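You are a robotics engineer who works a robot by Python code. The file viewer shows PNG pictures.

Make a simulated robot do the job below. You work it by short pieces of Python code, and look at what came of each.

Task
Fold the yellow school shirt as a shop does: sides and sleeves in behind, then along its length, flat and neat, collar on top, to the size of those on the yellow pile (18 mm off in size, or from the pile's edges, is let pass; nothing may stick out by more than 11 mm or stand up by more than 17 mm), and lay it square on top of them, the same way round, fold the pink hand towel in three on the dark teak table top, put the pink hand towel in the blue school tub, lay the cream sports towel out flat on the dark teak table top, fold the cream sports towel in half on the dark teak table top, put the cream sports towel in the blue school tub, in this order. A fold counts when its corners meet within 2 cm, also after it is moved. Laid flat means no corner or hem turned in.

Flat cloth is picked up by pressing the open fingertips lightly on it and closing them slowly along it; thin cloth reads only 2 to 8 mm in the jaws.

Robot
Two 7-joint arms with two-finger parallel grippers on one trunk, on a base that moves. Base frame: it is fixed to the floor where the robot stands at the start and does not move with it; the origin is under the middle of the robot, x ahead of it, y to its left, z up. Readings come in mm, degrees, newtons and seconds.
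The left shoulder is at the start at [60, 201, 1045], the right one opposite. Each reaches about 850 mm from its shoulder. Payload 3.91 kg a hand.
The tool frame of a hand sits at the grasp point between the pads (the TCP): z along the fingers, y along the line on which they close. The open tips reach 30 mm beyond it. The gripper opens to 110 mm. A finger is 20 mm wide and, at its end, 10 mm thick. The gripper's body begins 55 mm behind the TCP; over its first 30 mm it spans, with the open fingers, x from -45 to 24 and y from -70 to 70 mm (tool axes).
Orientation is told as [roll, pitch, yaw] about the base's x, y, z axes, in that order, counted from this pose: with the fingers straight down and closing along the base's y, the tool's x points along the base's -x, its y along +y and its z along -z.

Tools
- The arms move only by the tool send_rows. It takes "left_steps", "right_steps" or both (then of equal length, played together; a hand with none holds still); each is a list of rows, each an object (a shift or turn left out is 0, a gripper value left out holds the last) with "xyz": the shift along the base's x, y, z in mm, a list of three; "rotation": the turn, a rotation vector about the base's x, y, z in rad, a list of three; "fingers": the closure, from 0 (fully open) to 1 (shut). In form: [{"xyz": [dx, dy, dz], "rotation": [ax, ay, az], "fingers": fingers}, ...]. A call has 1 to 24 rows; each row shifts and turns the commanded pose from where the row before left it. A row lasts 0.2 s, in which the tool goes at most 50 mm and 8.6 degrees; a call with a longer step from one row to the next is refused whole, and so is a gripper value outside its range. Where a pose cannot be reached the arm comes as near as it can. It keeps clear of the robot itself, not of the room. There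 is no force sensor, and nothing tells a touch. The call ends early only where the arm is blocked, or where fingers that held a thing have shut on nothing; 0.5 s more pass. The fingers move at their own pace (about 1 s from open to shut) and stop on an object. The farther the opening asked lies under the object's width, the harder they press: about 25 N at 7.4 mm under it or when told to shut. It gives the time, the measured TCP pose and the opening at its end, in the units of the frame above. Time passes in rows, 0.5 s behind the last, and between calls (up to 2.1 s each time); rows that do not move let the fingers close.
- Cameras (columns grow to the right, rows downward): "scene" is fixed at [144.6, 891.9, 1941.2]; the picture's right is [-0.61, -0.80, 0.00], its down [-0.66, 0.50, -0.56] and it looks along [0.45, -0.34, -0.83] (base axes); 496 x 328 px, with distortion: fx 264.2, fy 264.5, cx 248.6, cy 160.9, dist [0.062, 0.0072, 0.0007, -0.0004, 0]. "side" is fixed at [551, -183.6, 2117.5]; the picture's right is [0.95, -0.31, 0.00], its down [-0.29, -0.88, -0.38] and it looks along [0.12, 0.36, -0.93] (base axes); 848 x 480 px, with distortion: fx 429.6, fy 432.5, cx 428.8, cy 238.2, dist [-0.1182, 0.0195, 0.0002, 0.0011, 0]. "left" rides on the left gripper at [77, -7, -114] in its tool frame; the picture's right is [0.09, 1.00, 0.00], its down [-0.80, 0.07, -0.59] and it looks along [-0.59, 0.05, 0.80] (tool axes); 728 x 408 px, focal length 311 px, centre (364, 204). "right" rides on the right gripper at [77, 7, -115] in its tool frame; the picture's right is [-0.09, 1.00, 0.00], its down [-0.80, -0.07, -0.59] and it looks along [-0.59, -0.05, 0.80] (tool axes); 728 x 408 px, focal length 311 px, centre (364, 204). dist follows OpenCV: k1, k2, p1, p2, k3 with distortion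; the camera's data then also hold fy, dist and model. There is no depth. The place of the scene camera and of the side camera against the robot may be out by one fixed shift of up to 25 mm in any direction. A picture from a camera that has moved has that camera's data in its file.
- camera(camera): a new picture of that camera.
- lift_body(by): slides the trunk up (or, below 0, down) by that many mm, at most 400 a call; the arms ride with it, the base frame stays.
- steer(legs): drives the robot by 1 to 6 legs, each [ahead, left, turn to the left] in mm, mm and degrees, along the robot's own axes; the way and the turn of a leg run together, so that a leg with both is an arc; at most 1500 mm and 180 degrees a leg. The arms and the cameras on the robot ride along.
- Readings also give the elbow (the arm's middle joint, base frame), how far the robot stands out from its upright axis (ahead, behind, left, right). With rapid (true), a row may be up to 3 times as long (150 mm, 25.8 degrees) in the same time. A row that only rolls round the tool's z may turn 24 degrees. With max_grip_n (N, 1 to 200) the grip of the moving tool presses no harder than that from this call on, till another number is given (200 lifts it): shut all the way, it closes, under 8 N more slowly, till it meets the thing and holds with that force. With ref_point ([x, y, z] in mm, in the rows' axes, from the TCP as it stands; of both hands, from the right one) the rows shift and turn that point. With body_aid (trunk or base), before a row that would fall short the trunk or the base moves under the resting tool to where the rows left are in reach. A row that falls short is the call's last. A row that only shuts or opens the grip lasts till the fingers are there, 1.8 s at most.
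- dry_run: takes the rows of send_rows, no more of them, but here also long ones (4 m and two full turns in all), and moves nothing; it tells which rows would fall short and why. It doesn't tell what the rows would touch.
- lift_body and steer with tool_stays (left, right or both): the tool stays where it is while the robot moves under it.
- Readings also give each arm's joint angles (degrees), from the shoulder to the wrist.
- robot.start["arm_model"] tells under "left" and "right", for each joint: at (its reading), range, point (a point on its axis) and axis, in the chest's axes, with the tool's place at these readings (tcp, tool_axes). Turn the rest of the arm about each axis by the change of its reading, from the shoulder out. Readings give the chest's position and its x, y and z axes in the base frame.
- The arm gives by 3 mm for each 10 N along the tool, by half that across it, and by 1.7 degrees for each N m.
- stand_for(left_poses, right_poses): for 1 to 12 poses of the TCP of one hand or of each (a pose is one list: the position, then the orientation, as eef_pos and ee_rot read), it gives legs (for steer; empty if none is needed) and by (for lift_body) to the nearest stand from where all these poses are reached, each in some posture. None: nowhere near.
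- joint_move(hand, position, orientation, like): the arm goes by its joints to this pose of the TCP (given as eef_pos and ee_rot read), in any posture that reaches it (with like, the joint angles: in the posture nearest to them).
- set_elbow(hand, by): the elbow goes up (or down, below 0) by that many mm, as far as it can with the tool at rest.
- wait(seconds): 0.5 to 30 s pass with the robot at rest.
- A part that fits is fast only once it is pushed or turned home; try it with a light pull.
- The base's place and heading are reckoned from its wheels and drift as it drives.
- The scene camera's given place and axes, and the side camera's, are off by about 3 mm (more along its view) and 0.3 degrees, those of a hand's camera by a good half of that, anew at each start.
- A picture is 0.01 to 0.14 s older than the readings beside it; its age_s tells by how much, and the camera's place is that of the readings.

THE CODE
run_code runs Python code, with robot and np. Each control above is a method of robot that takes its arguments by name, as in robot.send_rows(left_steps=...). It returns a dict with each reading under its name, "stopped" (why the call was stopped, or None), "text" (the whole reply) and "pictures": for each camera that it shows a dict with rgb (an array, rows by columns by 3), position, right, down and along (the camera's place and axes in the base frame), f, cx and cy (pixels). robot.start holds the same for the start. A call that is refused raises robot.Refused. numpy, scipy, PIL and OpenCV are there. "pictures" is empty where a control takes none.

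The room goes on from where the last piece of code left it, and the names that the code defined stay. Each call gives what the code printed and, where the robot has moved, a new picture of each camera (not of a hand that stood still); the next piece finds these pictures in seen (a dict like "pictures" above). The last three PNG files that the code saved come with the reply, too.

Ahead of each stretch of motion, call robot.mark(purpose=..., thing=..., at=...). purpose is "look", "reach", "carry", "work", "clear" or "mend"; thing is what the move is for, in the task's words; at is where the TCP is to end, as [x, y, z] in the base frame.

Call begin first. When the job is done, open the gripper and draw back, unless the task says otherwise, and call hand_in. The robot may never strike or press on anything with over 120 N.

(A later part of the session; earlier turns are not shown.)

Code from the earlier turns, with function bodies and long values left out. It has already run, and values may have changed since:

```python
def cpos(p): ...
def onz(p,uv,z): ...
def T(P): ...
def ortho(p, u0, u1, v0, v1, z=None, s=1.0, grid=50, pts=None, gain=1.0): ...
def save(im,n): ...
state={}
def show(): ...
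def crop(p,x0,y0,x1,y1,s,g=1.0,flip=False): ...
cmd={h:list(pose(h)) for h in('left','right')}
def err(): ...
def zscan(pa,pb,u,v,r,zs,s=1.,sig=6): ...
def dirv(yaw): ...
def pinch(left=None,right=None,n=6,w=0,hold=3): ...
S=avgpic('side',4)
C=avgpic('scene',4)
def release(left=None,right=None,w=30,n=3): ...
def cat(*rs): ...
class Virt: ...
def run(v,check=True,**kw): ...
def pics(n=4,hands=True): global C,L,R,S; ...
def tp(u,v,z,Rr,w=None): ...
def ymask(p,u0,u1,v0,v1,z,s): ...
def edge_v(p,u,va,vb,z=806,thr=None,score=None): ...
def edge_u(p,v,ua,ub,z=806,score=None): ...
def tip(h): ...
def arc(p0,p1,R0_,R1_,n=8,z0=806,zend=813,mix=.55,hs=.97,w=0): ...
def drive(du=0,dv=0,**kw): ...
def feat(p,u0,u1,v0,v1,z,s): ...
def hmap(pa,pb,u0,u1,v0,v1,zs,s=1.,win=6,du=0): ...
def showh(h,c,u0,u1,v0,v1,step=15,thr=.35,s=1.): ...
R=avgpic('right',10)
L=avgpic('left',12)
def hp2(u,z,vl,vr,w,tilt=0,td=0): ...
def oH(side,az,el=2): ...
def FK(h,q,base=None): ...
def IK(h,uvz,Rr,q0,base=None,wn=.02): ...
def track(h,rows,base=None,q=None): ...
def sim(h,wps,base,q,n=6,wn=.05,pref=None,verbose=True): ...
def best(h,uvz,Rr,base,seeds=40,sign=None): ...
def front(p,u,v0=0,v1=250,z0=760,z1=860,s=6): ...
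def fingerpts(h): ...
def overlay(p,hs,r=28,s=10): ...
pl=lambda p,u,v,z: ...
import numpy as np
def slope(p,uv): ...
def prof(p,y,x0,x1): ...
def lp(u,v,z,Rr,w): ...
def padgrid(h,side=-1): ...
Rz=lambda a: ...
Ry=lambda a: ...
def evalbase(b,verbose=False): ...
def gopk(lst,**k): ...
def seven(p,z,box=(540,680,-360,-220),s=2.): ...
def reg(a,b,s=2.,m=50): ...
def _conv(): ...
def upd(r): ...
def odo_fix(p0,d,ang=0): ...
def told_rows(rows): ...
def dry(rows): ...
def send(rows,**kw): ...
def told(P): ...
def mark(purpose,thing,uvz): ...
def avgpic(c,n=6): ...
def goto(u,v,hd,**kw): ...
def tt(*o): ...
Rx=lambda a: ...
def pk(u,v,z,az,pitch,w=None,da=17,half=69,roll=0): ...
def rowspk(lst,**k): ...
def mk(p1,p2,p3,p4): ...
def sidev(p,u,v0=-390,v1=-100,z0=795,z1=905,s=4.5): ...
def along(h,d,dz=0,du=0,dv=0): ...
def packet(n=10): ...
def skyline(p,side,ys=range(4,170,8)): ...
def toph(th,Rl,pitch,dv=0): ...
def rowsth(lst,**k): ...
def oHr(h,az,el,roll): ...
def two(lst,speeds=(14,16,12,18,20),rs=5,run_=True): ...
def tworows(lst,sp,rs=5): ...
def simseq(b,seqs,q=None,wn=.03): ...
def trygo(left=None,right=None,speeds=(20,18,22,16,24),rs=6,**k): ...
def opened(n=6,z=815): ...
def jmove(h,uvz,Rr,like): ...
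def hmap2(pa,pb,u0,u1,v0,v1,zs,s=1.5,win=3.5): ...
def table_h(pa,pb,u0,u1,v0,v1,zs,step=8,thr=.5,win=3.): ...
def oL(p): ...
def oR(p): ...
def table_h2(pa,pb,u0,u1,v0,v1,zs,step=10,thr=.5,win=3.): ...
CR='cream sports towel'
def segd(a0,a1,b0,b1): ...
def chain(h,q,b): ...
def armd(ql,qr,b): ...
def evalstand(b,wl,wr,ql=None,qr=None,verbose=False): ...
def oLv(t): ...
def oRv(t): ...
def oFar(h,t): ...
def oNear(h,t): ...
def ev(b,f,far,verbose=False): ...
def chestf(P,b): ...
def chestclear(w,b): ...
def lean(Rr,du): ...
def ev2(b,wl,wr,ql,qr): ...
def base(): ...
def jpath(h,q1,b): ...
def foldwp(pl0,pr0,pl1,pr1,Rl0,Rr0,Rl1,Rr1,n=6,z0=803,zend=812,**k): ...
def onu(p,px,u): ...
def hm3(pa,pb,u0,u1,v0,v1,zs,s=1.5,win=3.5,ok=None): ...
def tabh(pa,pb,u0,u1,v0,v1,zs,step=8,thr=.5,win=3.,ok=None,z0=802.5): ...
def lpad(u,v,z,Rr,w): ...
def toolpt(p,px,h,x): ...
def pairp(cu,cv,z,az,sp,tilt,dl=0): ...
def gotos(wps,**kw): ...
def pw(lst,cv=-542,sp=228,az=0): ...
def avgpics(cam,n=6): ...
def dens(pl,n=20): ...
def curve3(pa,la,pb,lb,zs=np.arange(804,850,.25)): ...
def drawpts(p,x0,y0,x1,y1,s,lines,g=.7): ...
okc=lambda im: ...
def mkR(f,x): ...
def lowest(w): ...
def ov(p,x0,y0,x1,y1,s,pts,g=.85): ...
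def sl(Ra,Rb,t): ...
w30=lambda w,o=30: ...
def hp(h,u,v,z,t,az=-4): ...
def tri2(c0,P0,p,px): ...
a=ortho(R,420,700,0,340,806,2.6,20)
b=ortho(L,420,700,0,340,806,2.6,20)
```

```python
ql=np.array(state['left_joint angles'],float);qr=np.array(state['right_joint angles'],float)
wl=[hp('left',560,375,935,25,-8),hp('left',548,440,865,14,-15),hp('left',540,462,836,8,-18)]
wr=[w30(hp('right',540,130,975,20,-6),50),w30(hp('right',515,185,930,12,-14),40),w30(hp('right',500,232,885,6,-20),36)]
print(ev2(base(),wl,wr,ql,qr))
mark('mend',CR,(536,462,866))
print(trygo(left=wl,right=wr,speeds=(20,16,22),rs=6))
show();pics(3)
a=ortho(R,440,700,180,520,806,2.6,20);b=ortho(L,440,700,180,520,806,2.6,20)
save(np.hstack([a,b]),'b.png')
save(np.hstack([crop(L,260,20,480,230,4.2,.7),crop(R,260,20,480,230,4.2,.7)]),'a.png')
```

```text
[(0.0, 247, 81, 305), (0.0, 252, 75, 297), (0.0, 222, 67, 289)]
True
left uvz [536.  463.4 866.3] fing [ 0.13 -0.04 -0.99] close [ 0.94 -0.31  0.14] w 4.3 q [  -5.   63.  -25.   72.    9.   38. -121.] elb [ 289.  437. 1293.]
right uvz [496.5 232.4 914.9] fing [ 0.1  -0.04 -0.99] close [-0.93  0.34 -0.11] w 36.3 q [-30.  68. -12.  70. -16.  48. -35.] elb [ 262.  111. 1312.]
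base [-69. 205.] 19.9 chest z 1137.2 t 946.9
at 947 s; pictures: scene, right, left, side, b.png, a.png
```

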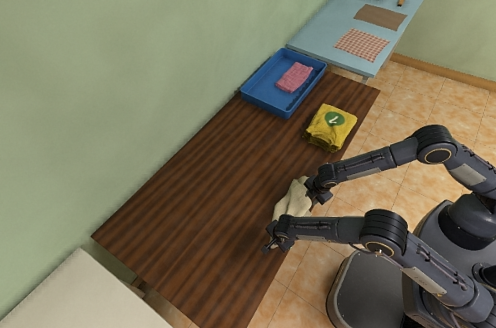

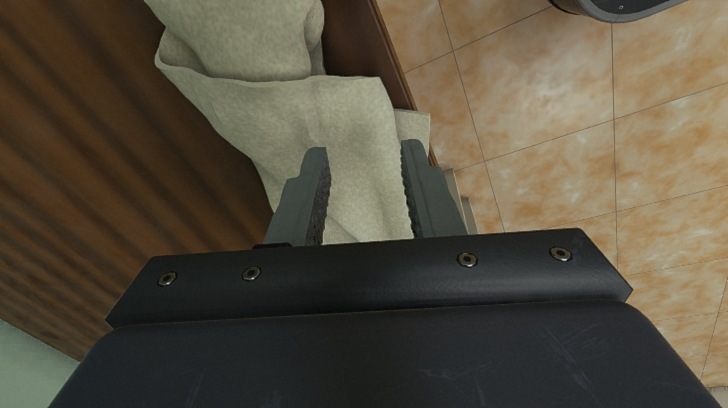

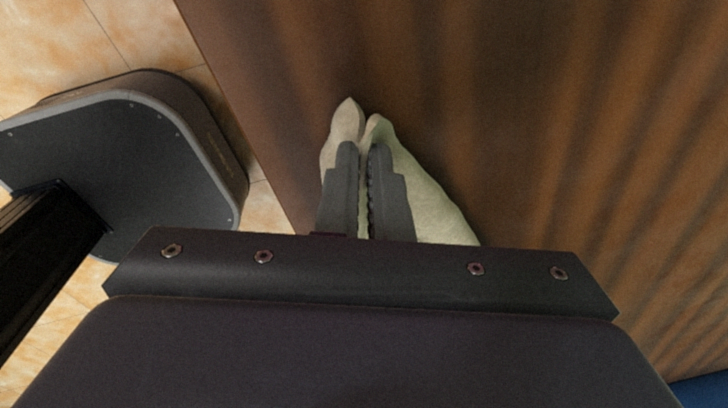

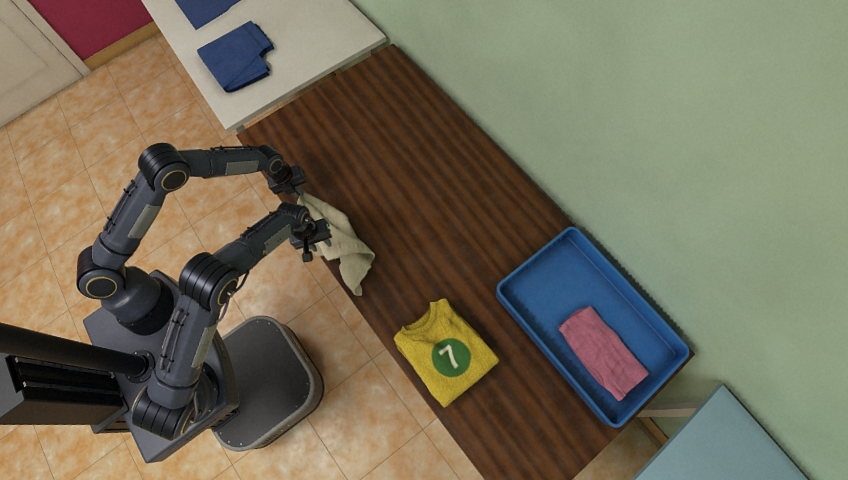

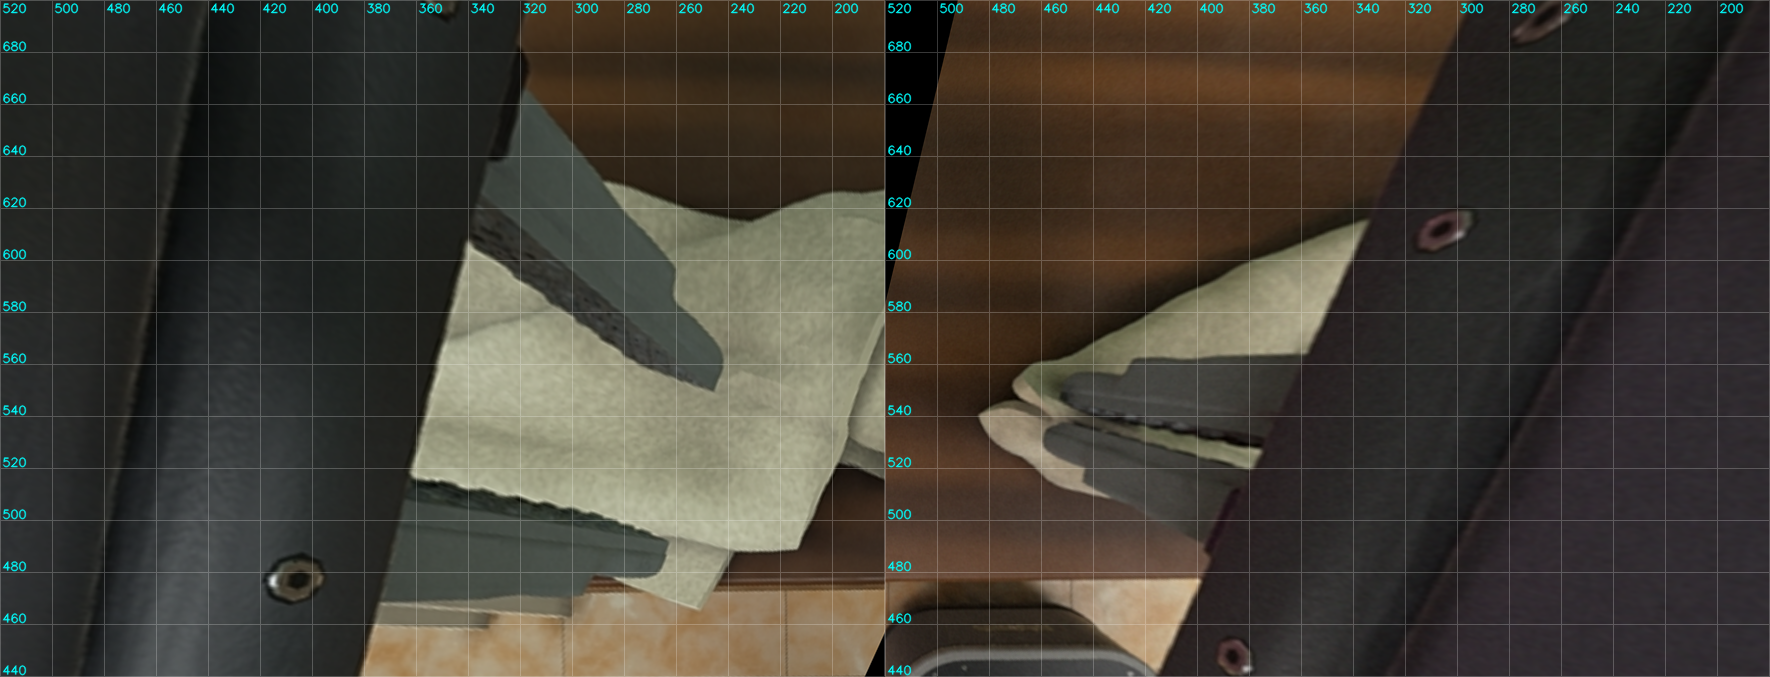

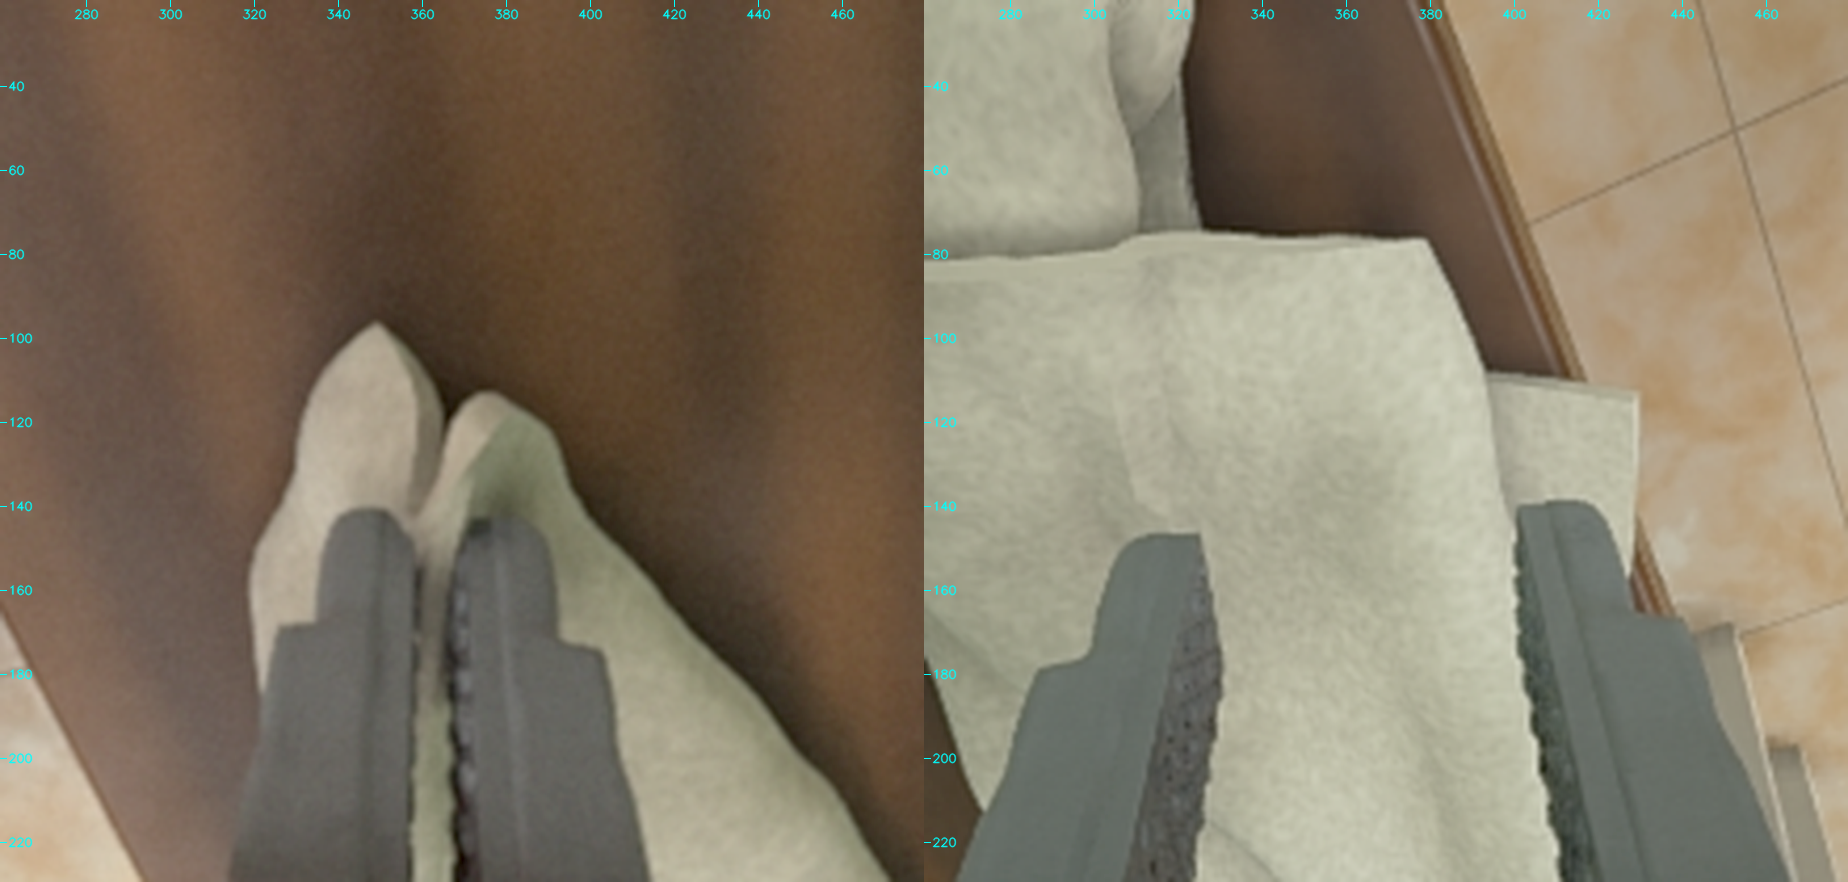

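```python
def upad(u,v,z,Rr,w):
    n=T(Rr[:,1]);n=n*np.sign(n[2]);f=T(Rr[:,2])
    return (tuple(np.array([u,v,z])-n*w/2-30*f),Rr,w)
def lowtip(w):
    Rr=w[1];n=T(Rr[:,1]);n=n*np.sign(n[2]);f=T(Rr[:,2]);x=T(Rr[:,0]);c=np.array(w[0])+30*f-n*w[2]/2
    return (c+10*x).round(1),(c-10*x).round(1)
for z in(803,806,812,818):print(z,[T(onz(R,px,z)).round(1).tolist() for px in((430,113),(428,158),(393,108),(399,140),(380,76),(404,200))])
print('edge',[T(onz(R,px,802)).round(1).tolist() for px in((378,20),(410,100),(440,170))])
Rr=oH('right',-18,90-38)
wr=[upad(474,265,850,oH('right',-19,90-30),42),upad(482,264,818,Rr,42),upad(490,262,803.5,Rr,42),upad(478,266,803.5,Rr,36)]
for w in wr: print(lowtip(w))
ql=np.array(state['left_joint angles'],float);qr=np.array(state['right_joint angles'],float)
wl=[(tuple(T(cmd['left'][0])),cmd['left'][1],0)]*4
print(ev2(base(),wl,wr,ql,qr))
```

```text
803 [[465.3, 252.2, 803.0], [478.0, 286.8, 803.0], [488.7, 238.4, 803.0], [493.7, 263.7, 803.0], [488.6, 214.1, 803.0], [510.3, 319.1, 803.0]]
806 [[465.1, 251.1, 806.0], [477.6, 285.2, 806.0], [488.2, 237.5, 806.0], [493.2, 262.4, 806.0], [488.1, 213.5, 806.0], [509.5, 317.0, 806.0]]
812 [[464.8, 248.8, 812.0], [476.9, 282.0, 812.0], [487.2, 235.5, 812.0], [492.1, 259.8, 812.0], [487.2, 212.2, 812.0], [508.0, 312.9, 812.0]]
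818 [[464.4, 246.4, 818.0], [476.3, 278.8, 818.0], [486.2, 233.6, 818.0], [490.9, 257.2, 818.0], [486.2, 210.9, 818.0], [506.4, 308.8, 818.0]]
edge [[476.7, 182.9, 802.0], [475.5, 238.0, 802.0], [472.5, 301.5, 802.0]]
(array([436.4, 267.4, 829. ]), array([442.9, 286.3, 829. ]))
(array([447.4, 264.7, 792.1]), array([453.6, 283.7, 792.1]))
(array([455.4, 262.7, 777.6]), array([461.6, 281.7, 777.6]))
(array([447.9, 265.3, 781.3]), array([454.1, 284.3, 781.3]))
[(0.0, 157, 71, 209), (0.0, 120, 71, 202), (0.0, 121, 71, 209), (0.0, 117, 71, 200)]
at 947 s; pictures: none, as the robot has not moved
```

```python
Rr=oH('right',-16,90-33)
wr=[upad(482,262,850,oH('right',-18,90-24),42),upad(484,265,818,Rr,42),upad(490,265,803.3,Rr,42)]
w2=[upad(479,268,803.3,Rr,34)]
w3=[upad(475,269,805,Rr,16),upad(473,269.5,807,Rr,0)]
for w in wr+w2+w3: print(lowtip(w))
print(ev2(base(),[wl[0]]*6,wr+w2+w3,ql,qr))
mark('mend',CR,(458,274,832))
ok=trygo(right=wr,speeds=(14,12,10),rs=6);print(ok)
show();pics(2);a=crop(R,270,40,470,230,4.5,.7);save(a,'a.png')
```

```text
(array([442.4, 264.3, 832.9]), array([448.6, 283.4, 832.9]))
(array([447.4, 265.1, 795.1]), array([452.9, 284.3, 795.1]))
(array([453.4, 265.1, 780.4]), array([458.9, 284.3, 780.4]))
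(array([448.8, 266.2, 784.8]), array([454.3, 285.5, 784.8]))
(array([459.3, 263.1, 796.3]), array([464.9, 282.3, 796.3]))
(array([470.2, 259.9, 807. ]), array([475.8, 279.1, 807. ]))
[(0.0, 190, 71, 228), (0.0, 146, 71, 210), (0.0, 146, 71, 216), (0.0, 142, 71, 209), (0.0, 145, 71, 212), (0.0, 149, 71, 216)]
True
left uvz [535.7 463.5 866.1] fing [ 0.13 -0.04 -0.99] close [ 0.94 -0.31  0.14] w 4.3 q [  -5.   63.  -25.   72.    9.   38. -121.] elb [ 289.  437. 1292.]
right uvz [457.1 274.1 818.5] fing [ 0.52 -0.15 -0.84] close [-0.81  0.24 -0.54] w 40.6 q [-59.  89. -37.  83. -21.  14.  -3.] elb [ 166.  276. 1244.]
base [-69. 205.] 19.9 chest z 1137.7 t 949.6
at 950 s; pictures: scene, right, side, a.png
```

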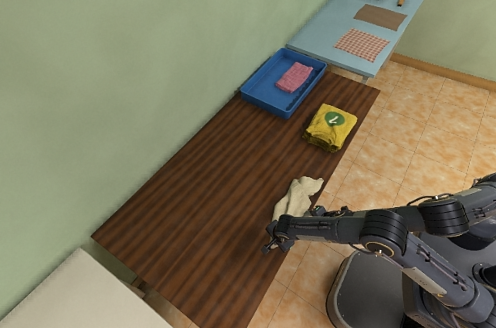

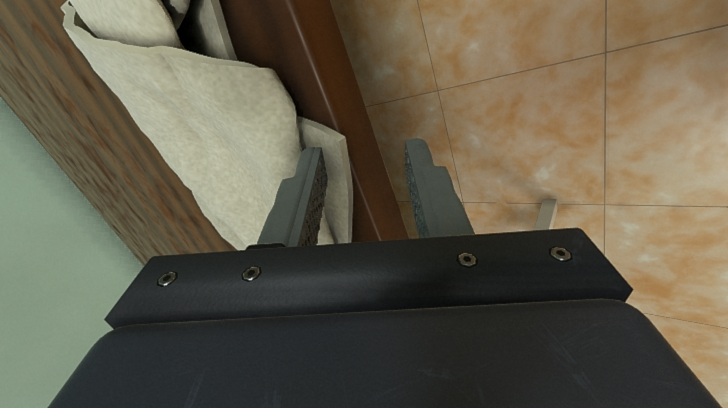

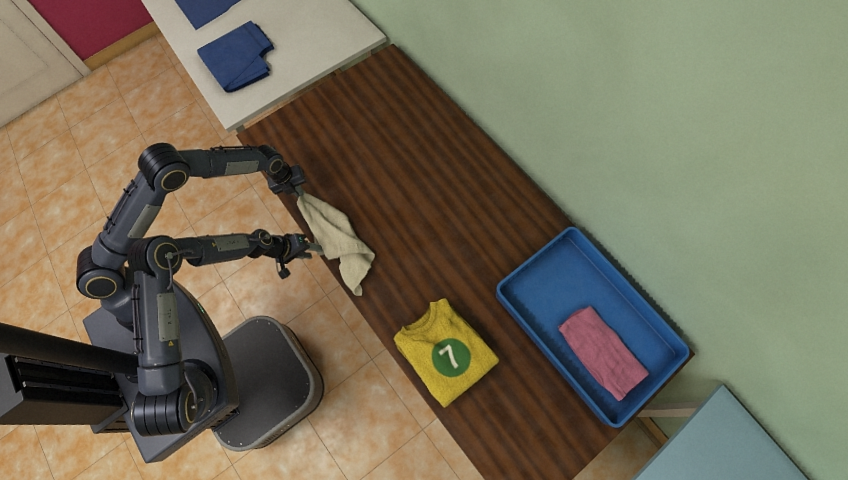

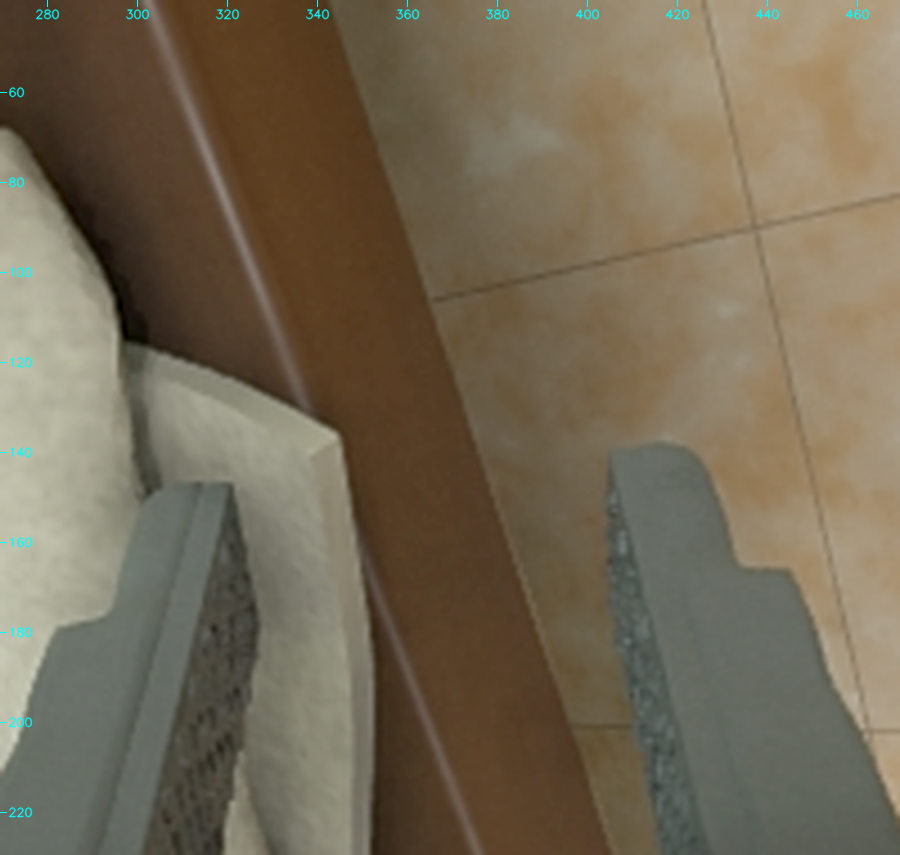

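```python
ok=trygo(right=w2+w3+[w3[-1]],speeds=(4,3.5),rs=6);print(ok)
send({'right':[{'fingers':1.0}]*2})
show();pics(2);a=crop(R,270,40,470,230,4.5,.7);save(a,'a.png')
```

```text
True
left uvz [535.9 463.6 866.1] fing [ 0.13 -0.04 -0.99] close [ 0.94 -0.31  0.14] w 4.3 q [  -5.   63.  -25.   72.    9.   38. -121.] elb [ 289.  437. 1292.]
right uvz [456.9 273.7 832.8] fing [ 0.52 -0.15 -0.84] close [-0.81  0.23 -0.54] w 2.9 q [-59.  87. -37.  85. -21.  15.  -4.] elb [ 163.  272. 1256.]
base [-69. 205.] 19.9 chest z 1137.6 t 952.1
at 952 s; pictures: scene, right, side, a.png
```

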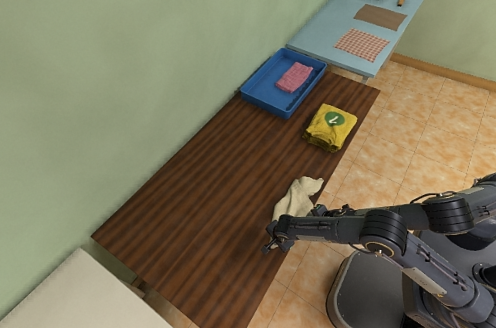

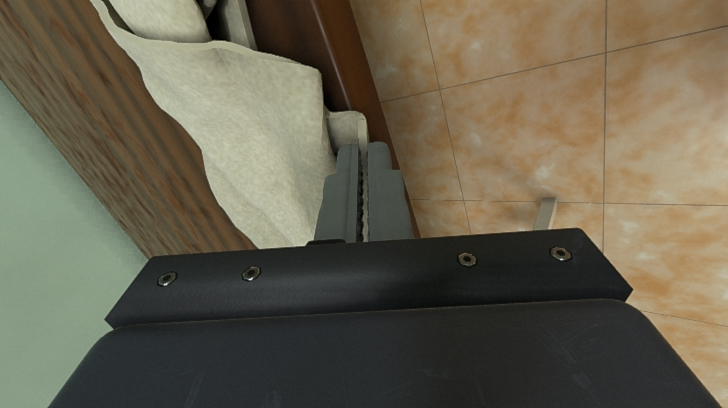

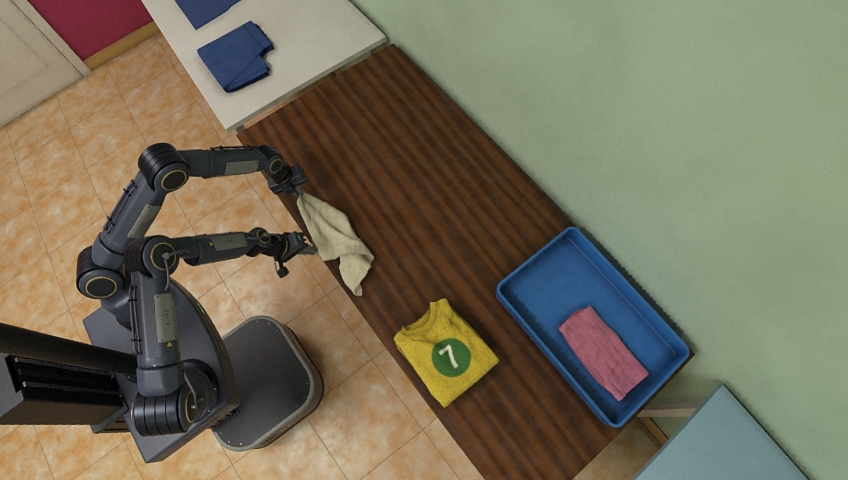

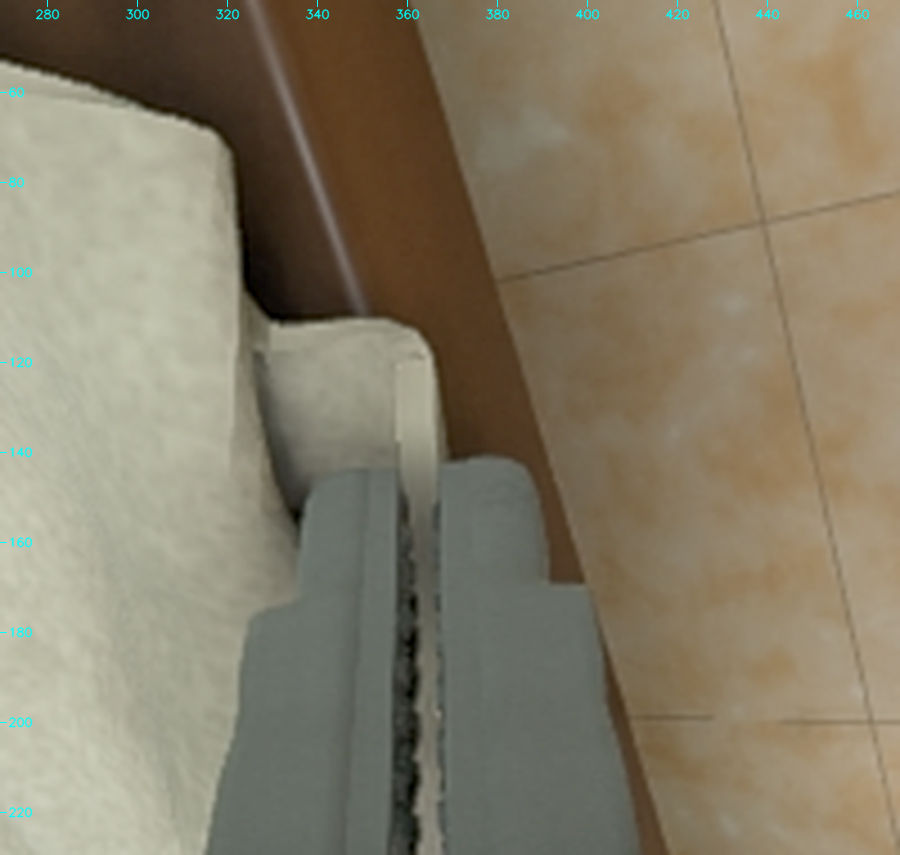

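```python
ql=np.array(state['left_joint angles'],float);qr=np.array(state['right_joint angles'],float)
wl=[hp('left',545,455,885,12,-16),hp('left',555,400,1010,26,-8),hp('left',550,335,1160,40,-2),hp('left',535,313,1275,48,0)]
wr=[hp('right',490,258,880,28,-14),hp('right',535,192,1035,30,-7),hp('right',548,122,1192,42,-2),hp('right',535,98,1308,50,0)]
print([round(np.linalg.norm(np.array(a[0])+30*T(a[1][:,2])-np.array(b[0])-30*T(b[1][:,2]))) for a,b in zip(wl,wr)])
print(ev2(base(),wl,wr,ql,qr))
mark('mend',CR,(512,205,1310))
ok=trygo(left=wl,right=wr,speeds=(28,24,32));print(ok)
show();pics(3)
a=crop(S,220,110,420,310,4,0.9)
b=crop(C,230,90,400,260,800/170,0.9)
save(np.hstack([a,b[:800]]),'a.png')
```

```text
[205, 210, 215, 218]
[(0.0, 201, 75, 240), (0.0, 206, 83, 271), (0.0, 213, 85, 278), (0.0, 215, 80, 298)]
True
left uvz [ 513.   312.9 1295.6] fing [ 0.74  0.   -0.67] close [0.67 0.   0.74] w 4.3 q [-70.  31. -64.  84.  -1.  37. -77.] elb [  50.  353. 1466.]
right uvz [ 511.3   98.2 1327.3] fing [ 0.76 -0.   -0.64] close [-0.64  0.   -0.76] w 2.6 q [-46.  19. -24.  82. -38.  45. -54.] elb [  68.  -30. 1465.]
base [-69. 205.] 19.9 chest z 1137.6 t 957.5
at 962 s; pictures: scene, right, left, side, a.png
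```

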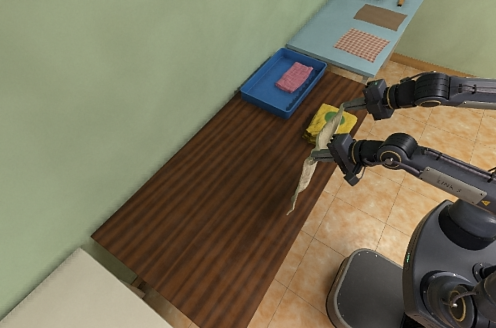

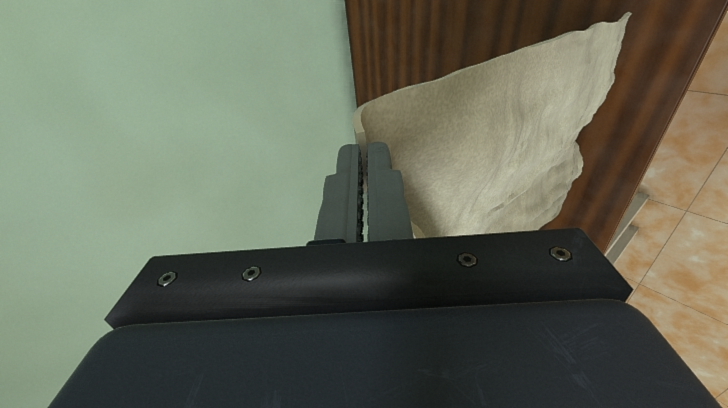

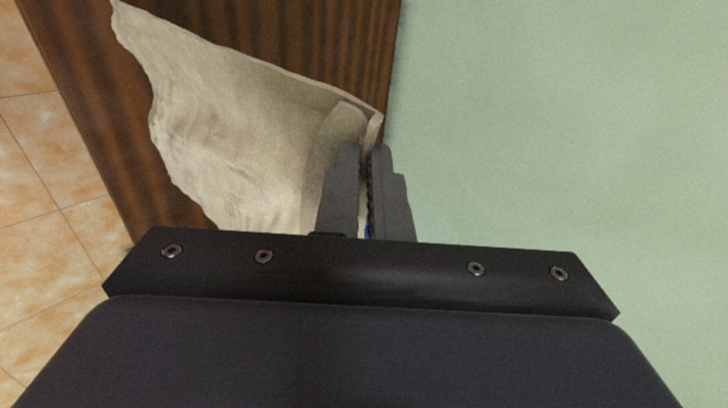

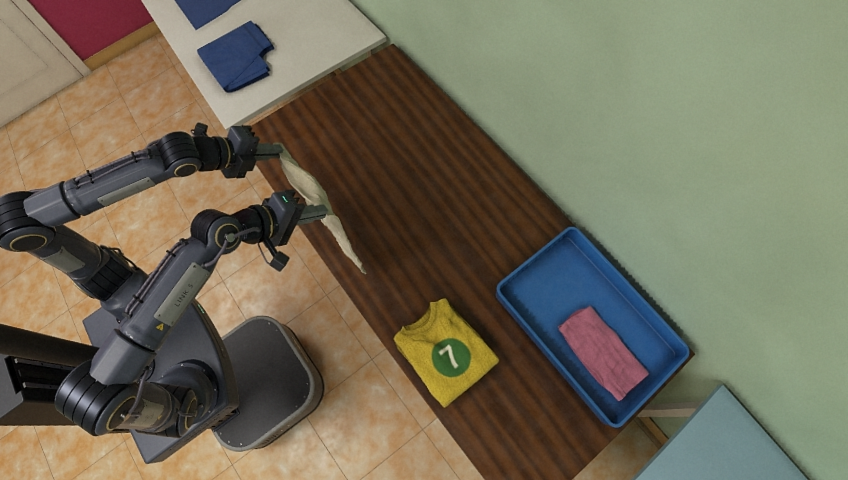

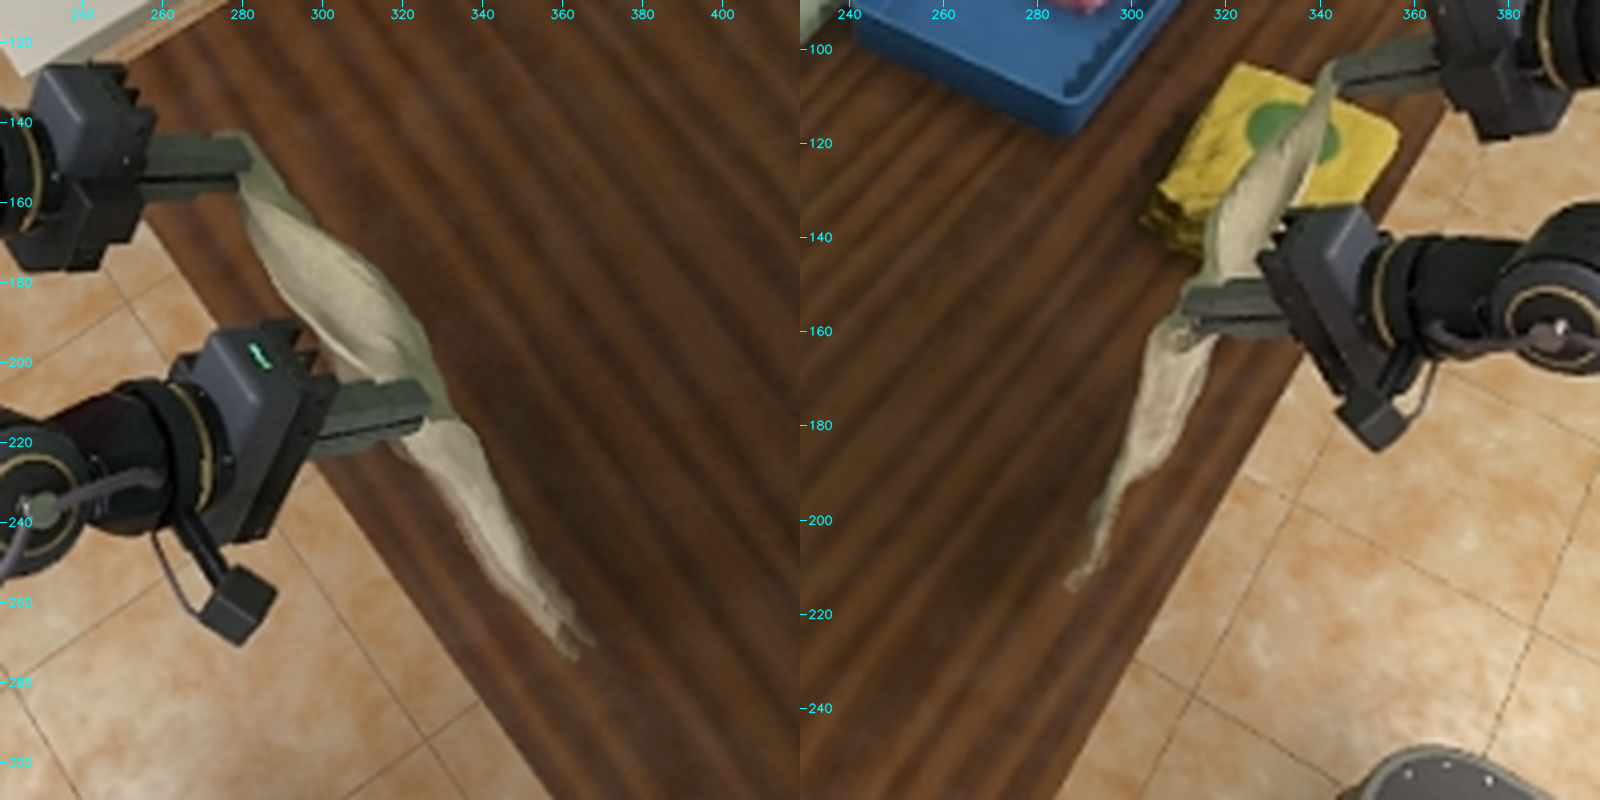

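```python
pics(1)
a=crop(R,520,0,700,240,3.4,.7);b=crop(L,60,0,260,240,3.4,.7)
c=crop(S,340,240,380,285,816/45,.8);
save(np.hstack([b,a]),'a.png')
save(np.hstack([c[:800],crop(C,270,170,320,220,16,.8)]),'b.png')
print(tip('left'),tip('right'))
```

```text
[ 534.99  312.99 1275.  ] [ 535.01   97.99 1308.01]
at 962 s; pictures: a.png, b.png
```

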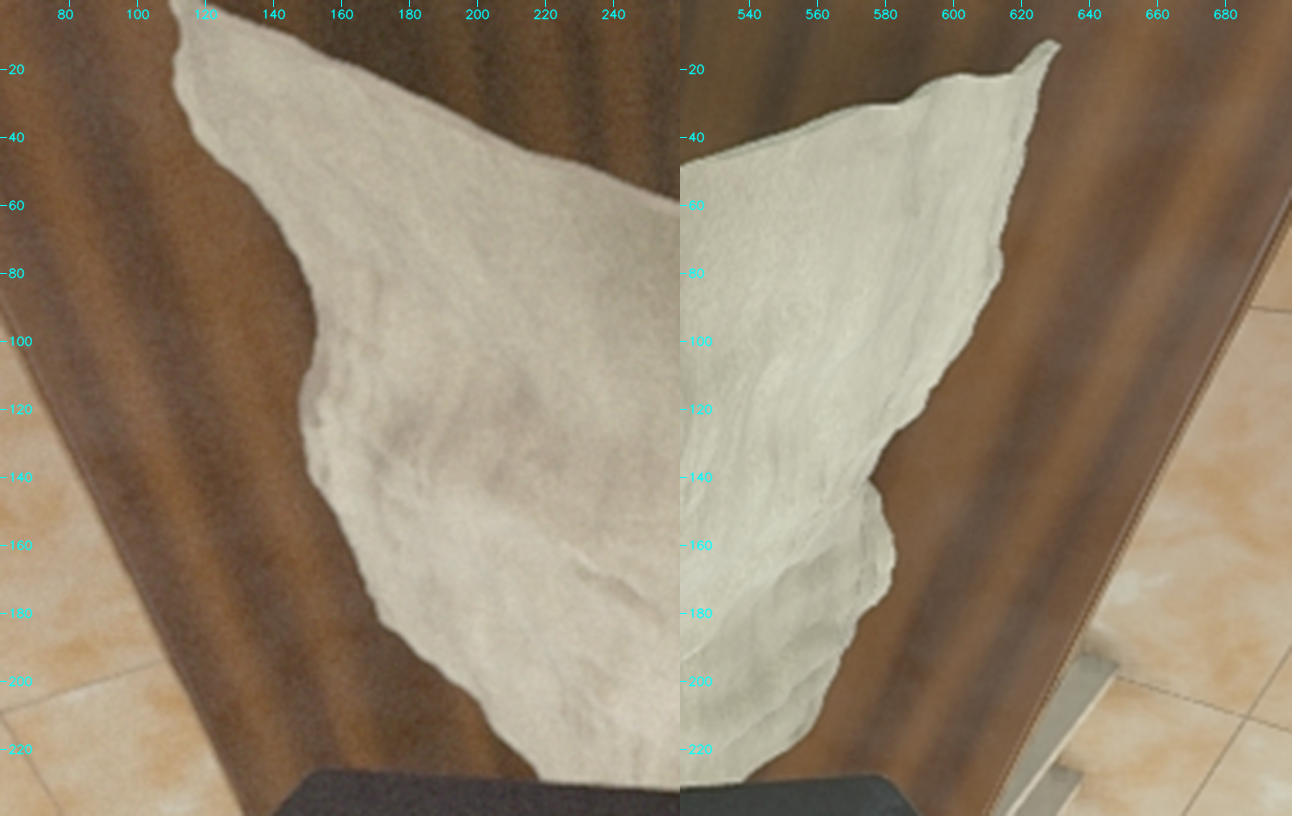

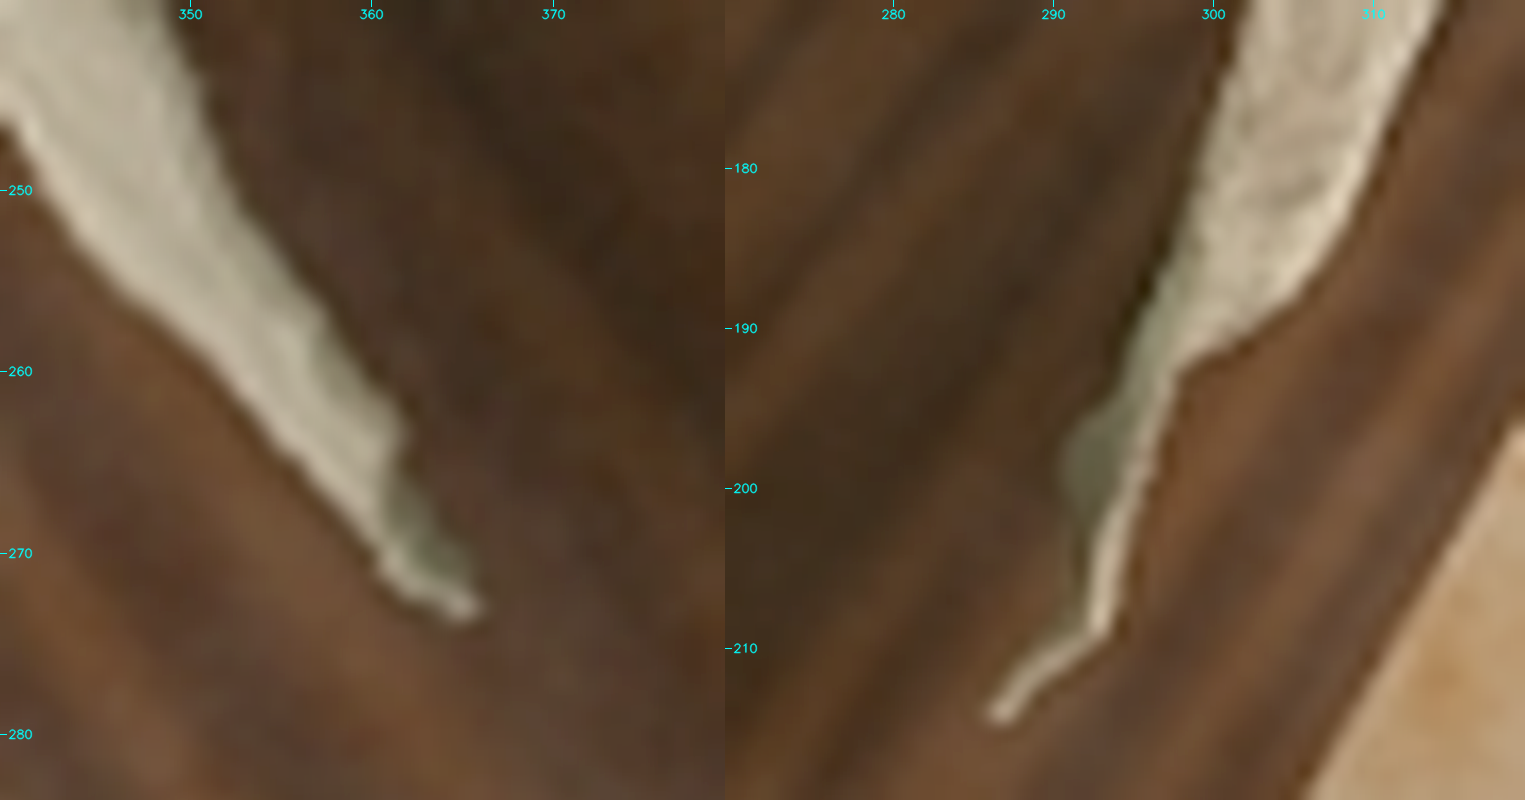

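```python
print('BR',tt((R,(630,12)),(S,(365.5,273.3))))
print('BL',tt((L,(110,-2)),(C,(286.5,214.5))),[T(onz(C,(286.5,214.5),z)).round() for z in(830,845,860)])
print('BR by z',[T(onz(R,(630,12),z)).round() for z in(830,845,860)],[T(onz(S,(365.5,273.3),z)).round() for z in(830,845,860)])
for px in((614,80),(590,122),(575,140),(582,165),(560,215)): print(T(onz(R,px,845)).round())
for px in((112,30),(152,90),(148,125),(172,185),(218,228)): print(T(onz(L,px,845)).round())
```

```text
BR (array([558.8,  90.4, 830.1]), [1.7, 1.7])
BL (array([546.8, 341. , 874.6]), [1.6, 1.6]) [array([553., 321., 830.]), array([551., 327., 845.]), array([550., 334., 860.])]
BR by z [array([560.,  92., 830.]), array([557.,  90., 845.]), array([553.,  88., 860.])] [array([558.,  89., 830.]), array([557.,  84., 845.]), array([556.,  79., 860.])]
[547. 171. 845.]
[557. 235. 845.]
[569. 269. 845.]
[547. 307. 845.]
[553. 417. 845.]
[544. 305. 845.]
[567. 229. 845.]
[548. 180. 845.]
[554.  71. 845.]
[611. -58. 845.]
at 962 s; pictures: none, as the robot has not moved
```

```python
def pr2(u,z,t,ang,off=41,cv=205.5,sp=215):
    a=np.radians(ang)
    return hp('left',u-off*np.cos(a),cv+sp/2,z-off*np.sin(a),t-2,0),hp('right',u,cv-sp/2,z,t,0)
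ql=np.array(state['left_joint angles'],float);qr=np.array(state['right_joint angles'],float)
wa=[pr2(475,1302,46,90),pr2(432,1275,42,90),pr2(428,1212,38,90)]
wb=[pr2(490,1205,36,88),pr2(590,1160,36,84),pr2(680,1090,38,80),pr2(735,1025,42,75)]
print(ev2(base(),[w[0] for w in wa+wb],[w[1] for w in wa+wb],ql,qr))
mark('mend',CR,(712,205,1030))
ok=trygo(left=[w[0] for w in wa],right=[w[1] for w in wa],speeds=(18,16,20));print(ok)
ok=ok and trygo(left=[w[0] for w in wb],right=[w[1] for w in wb],speeds=(22,20,18));print(ok)
show();pics(3)
a=ortho(S,400,800,0,420,804,2,20);b=ortho(C,400,800,0,420,804,2,20)
save(np.hstack([a,b]),'a.png')
a=ortho(L,400,800,0,420,804,2,20);b=ortho(R,400,800,0,420,804,2,20)
save(np.hstack([a,b]),'b.png')
```

```text
[(0.0, 216, 88, 287), (0.0, 215, 96, 267), (0.0, 215, 103, 212), (0.0, 215, 91, 250), (0.0, 215, 74, 320), (0.0, 216, 57, 404), (0.0, 216, 46, 447)]
True
True
left uvz [ 705.2  312.9 1008.7] fing [ 0.64  0.   -0.77] close [0.77 0.   0.64] w 4.3 q [-25.  71. -38.  50.  14.  28. -86.] elb [ 281.  323. 1286.]
right uvz [ 714.2   98.1 1047.4] fing [ 0.67  0.   -0.75] close [-0.75  0.   -0.67] w 2.6 q [-17.  65. -17.  49. -19.  30. -69.] elb [ 285.   41. 1305.]
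base [-69. 205.] 19.9 chest z 1137.9 t 969.8
at 971 s; pictures: scene, right, left, side, a.png, b.png
```

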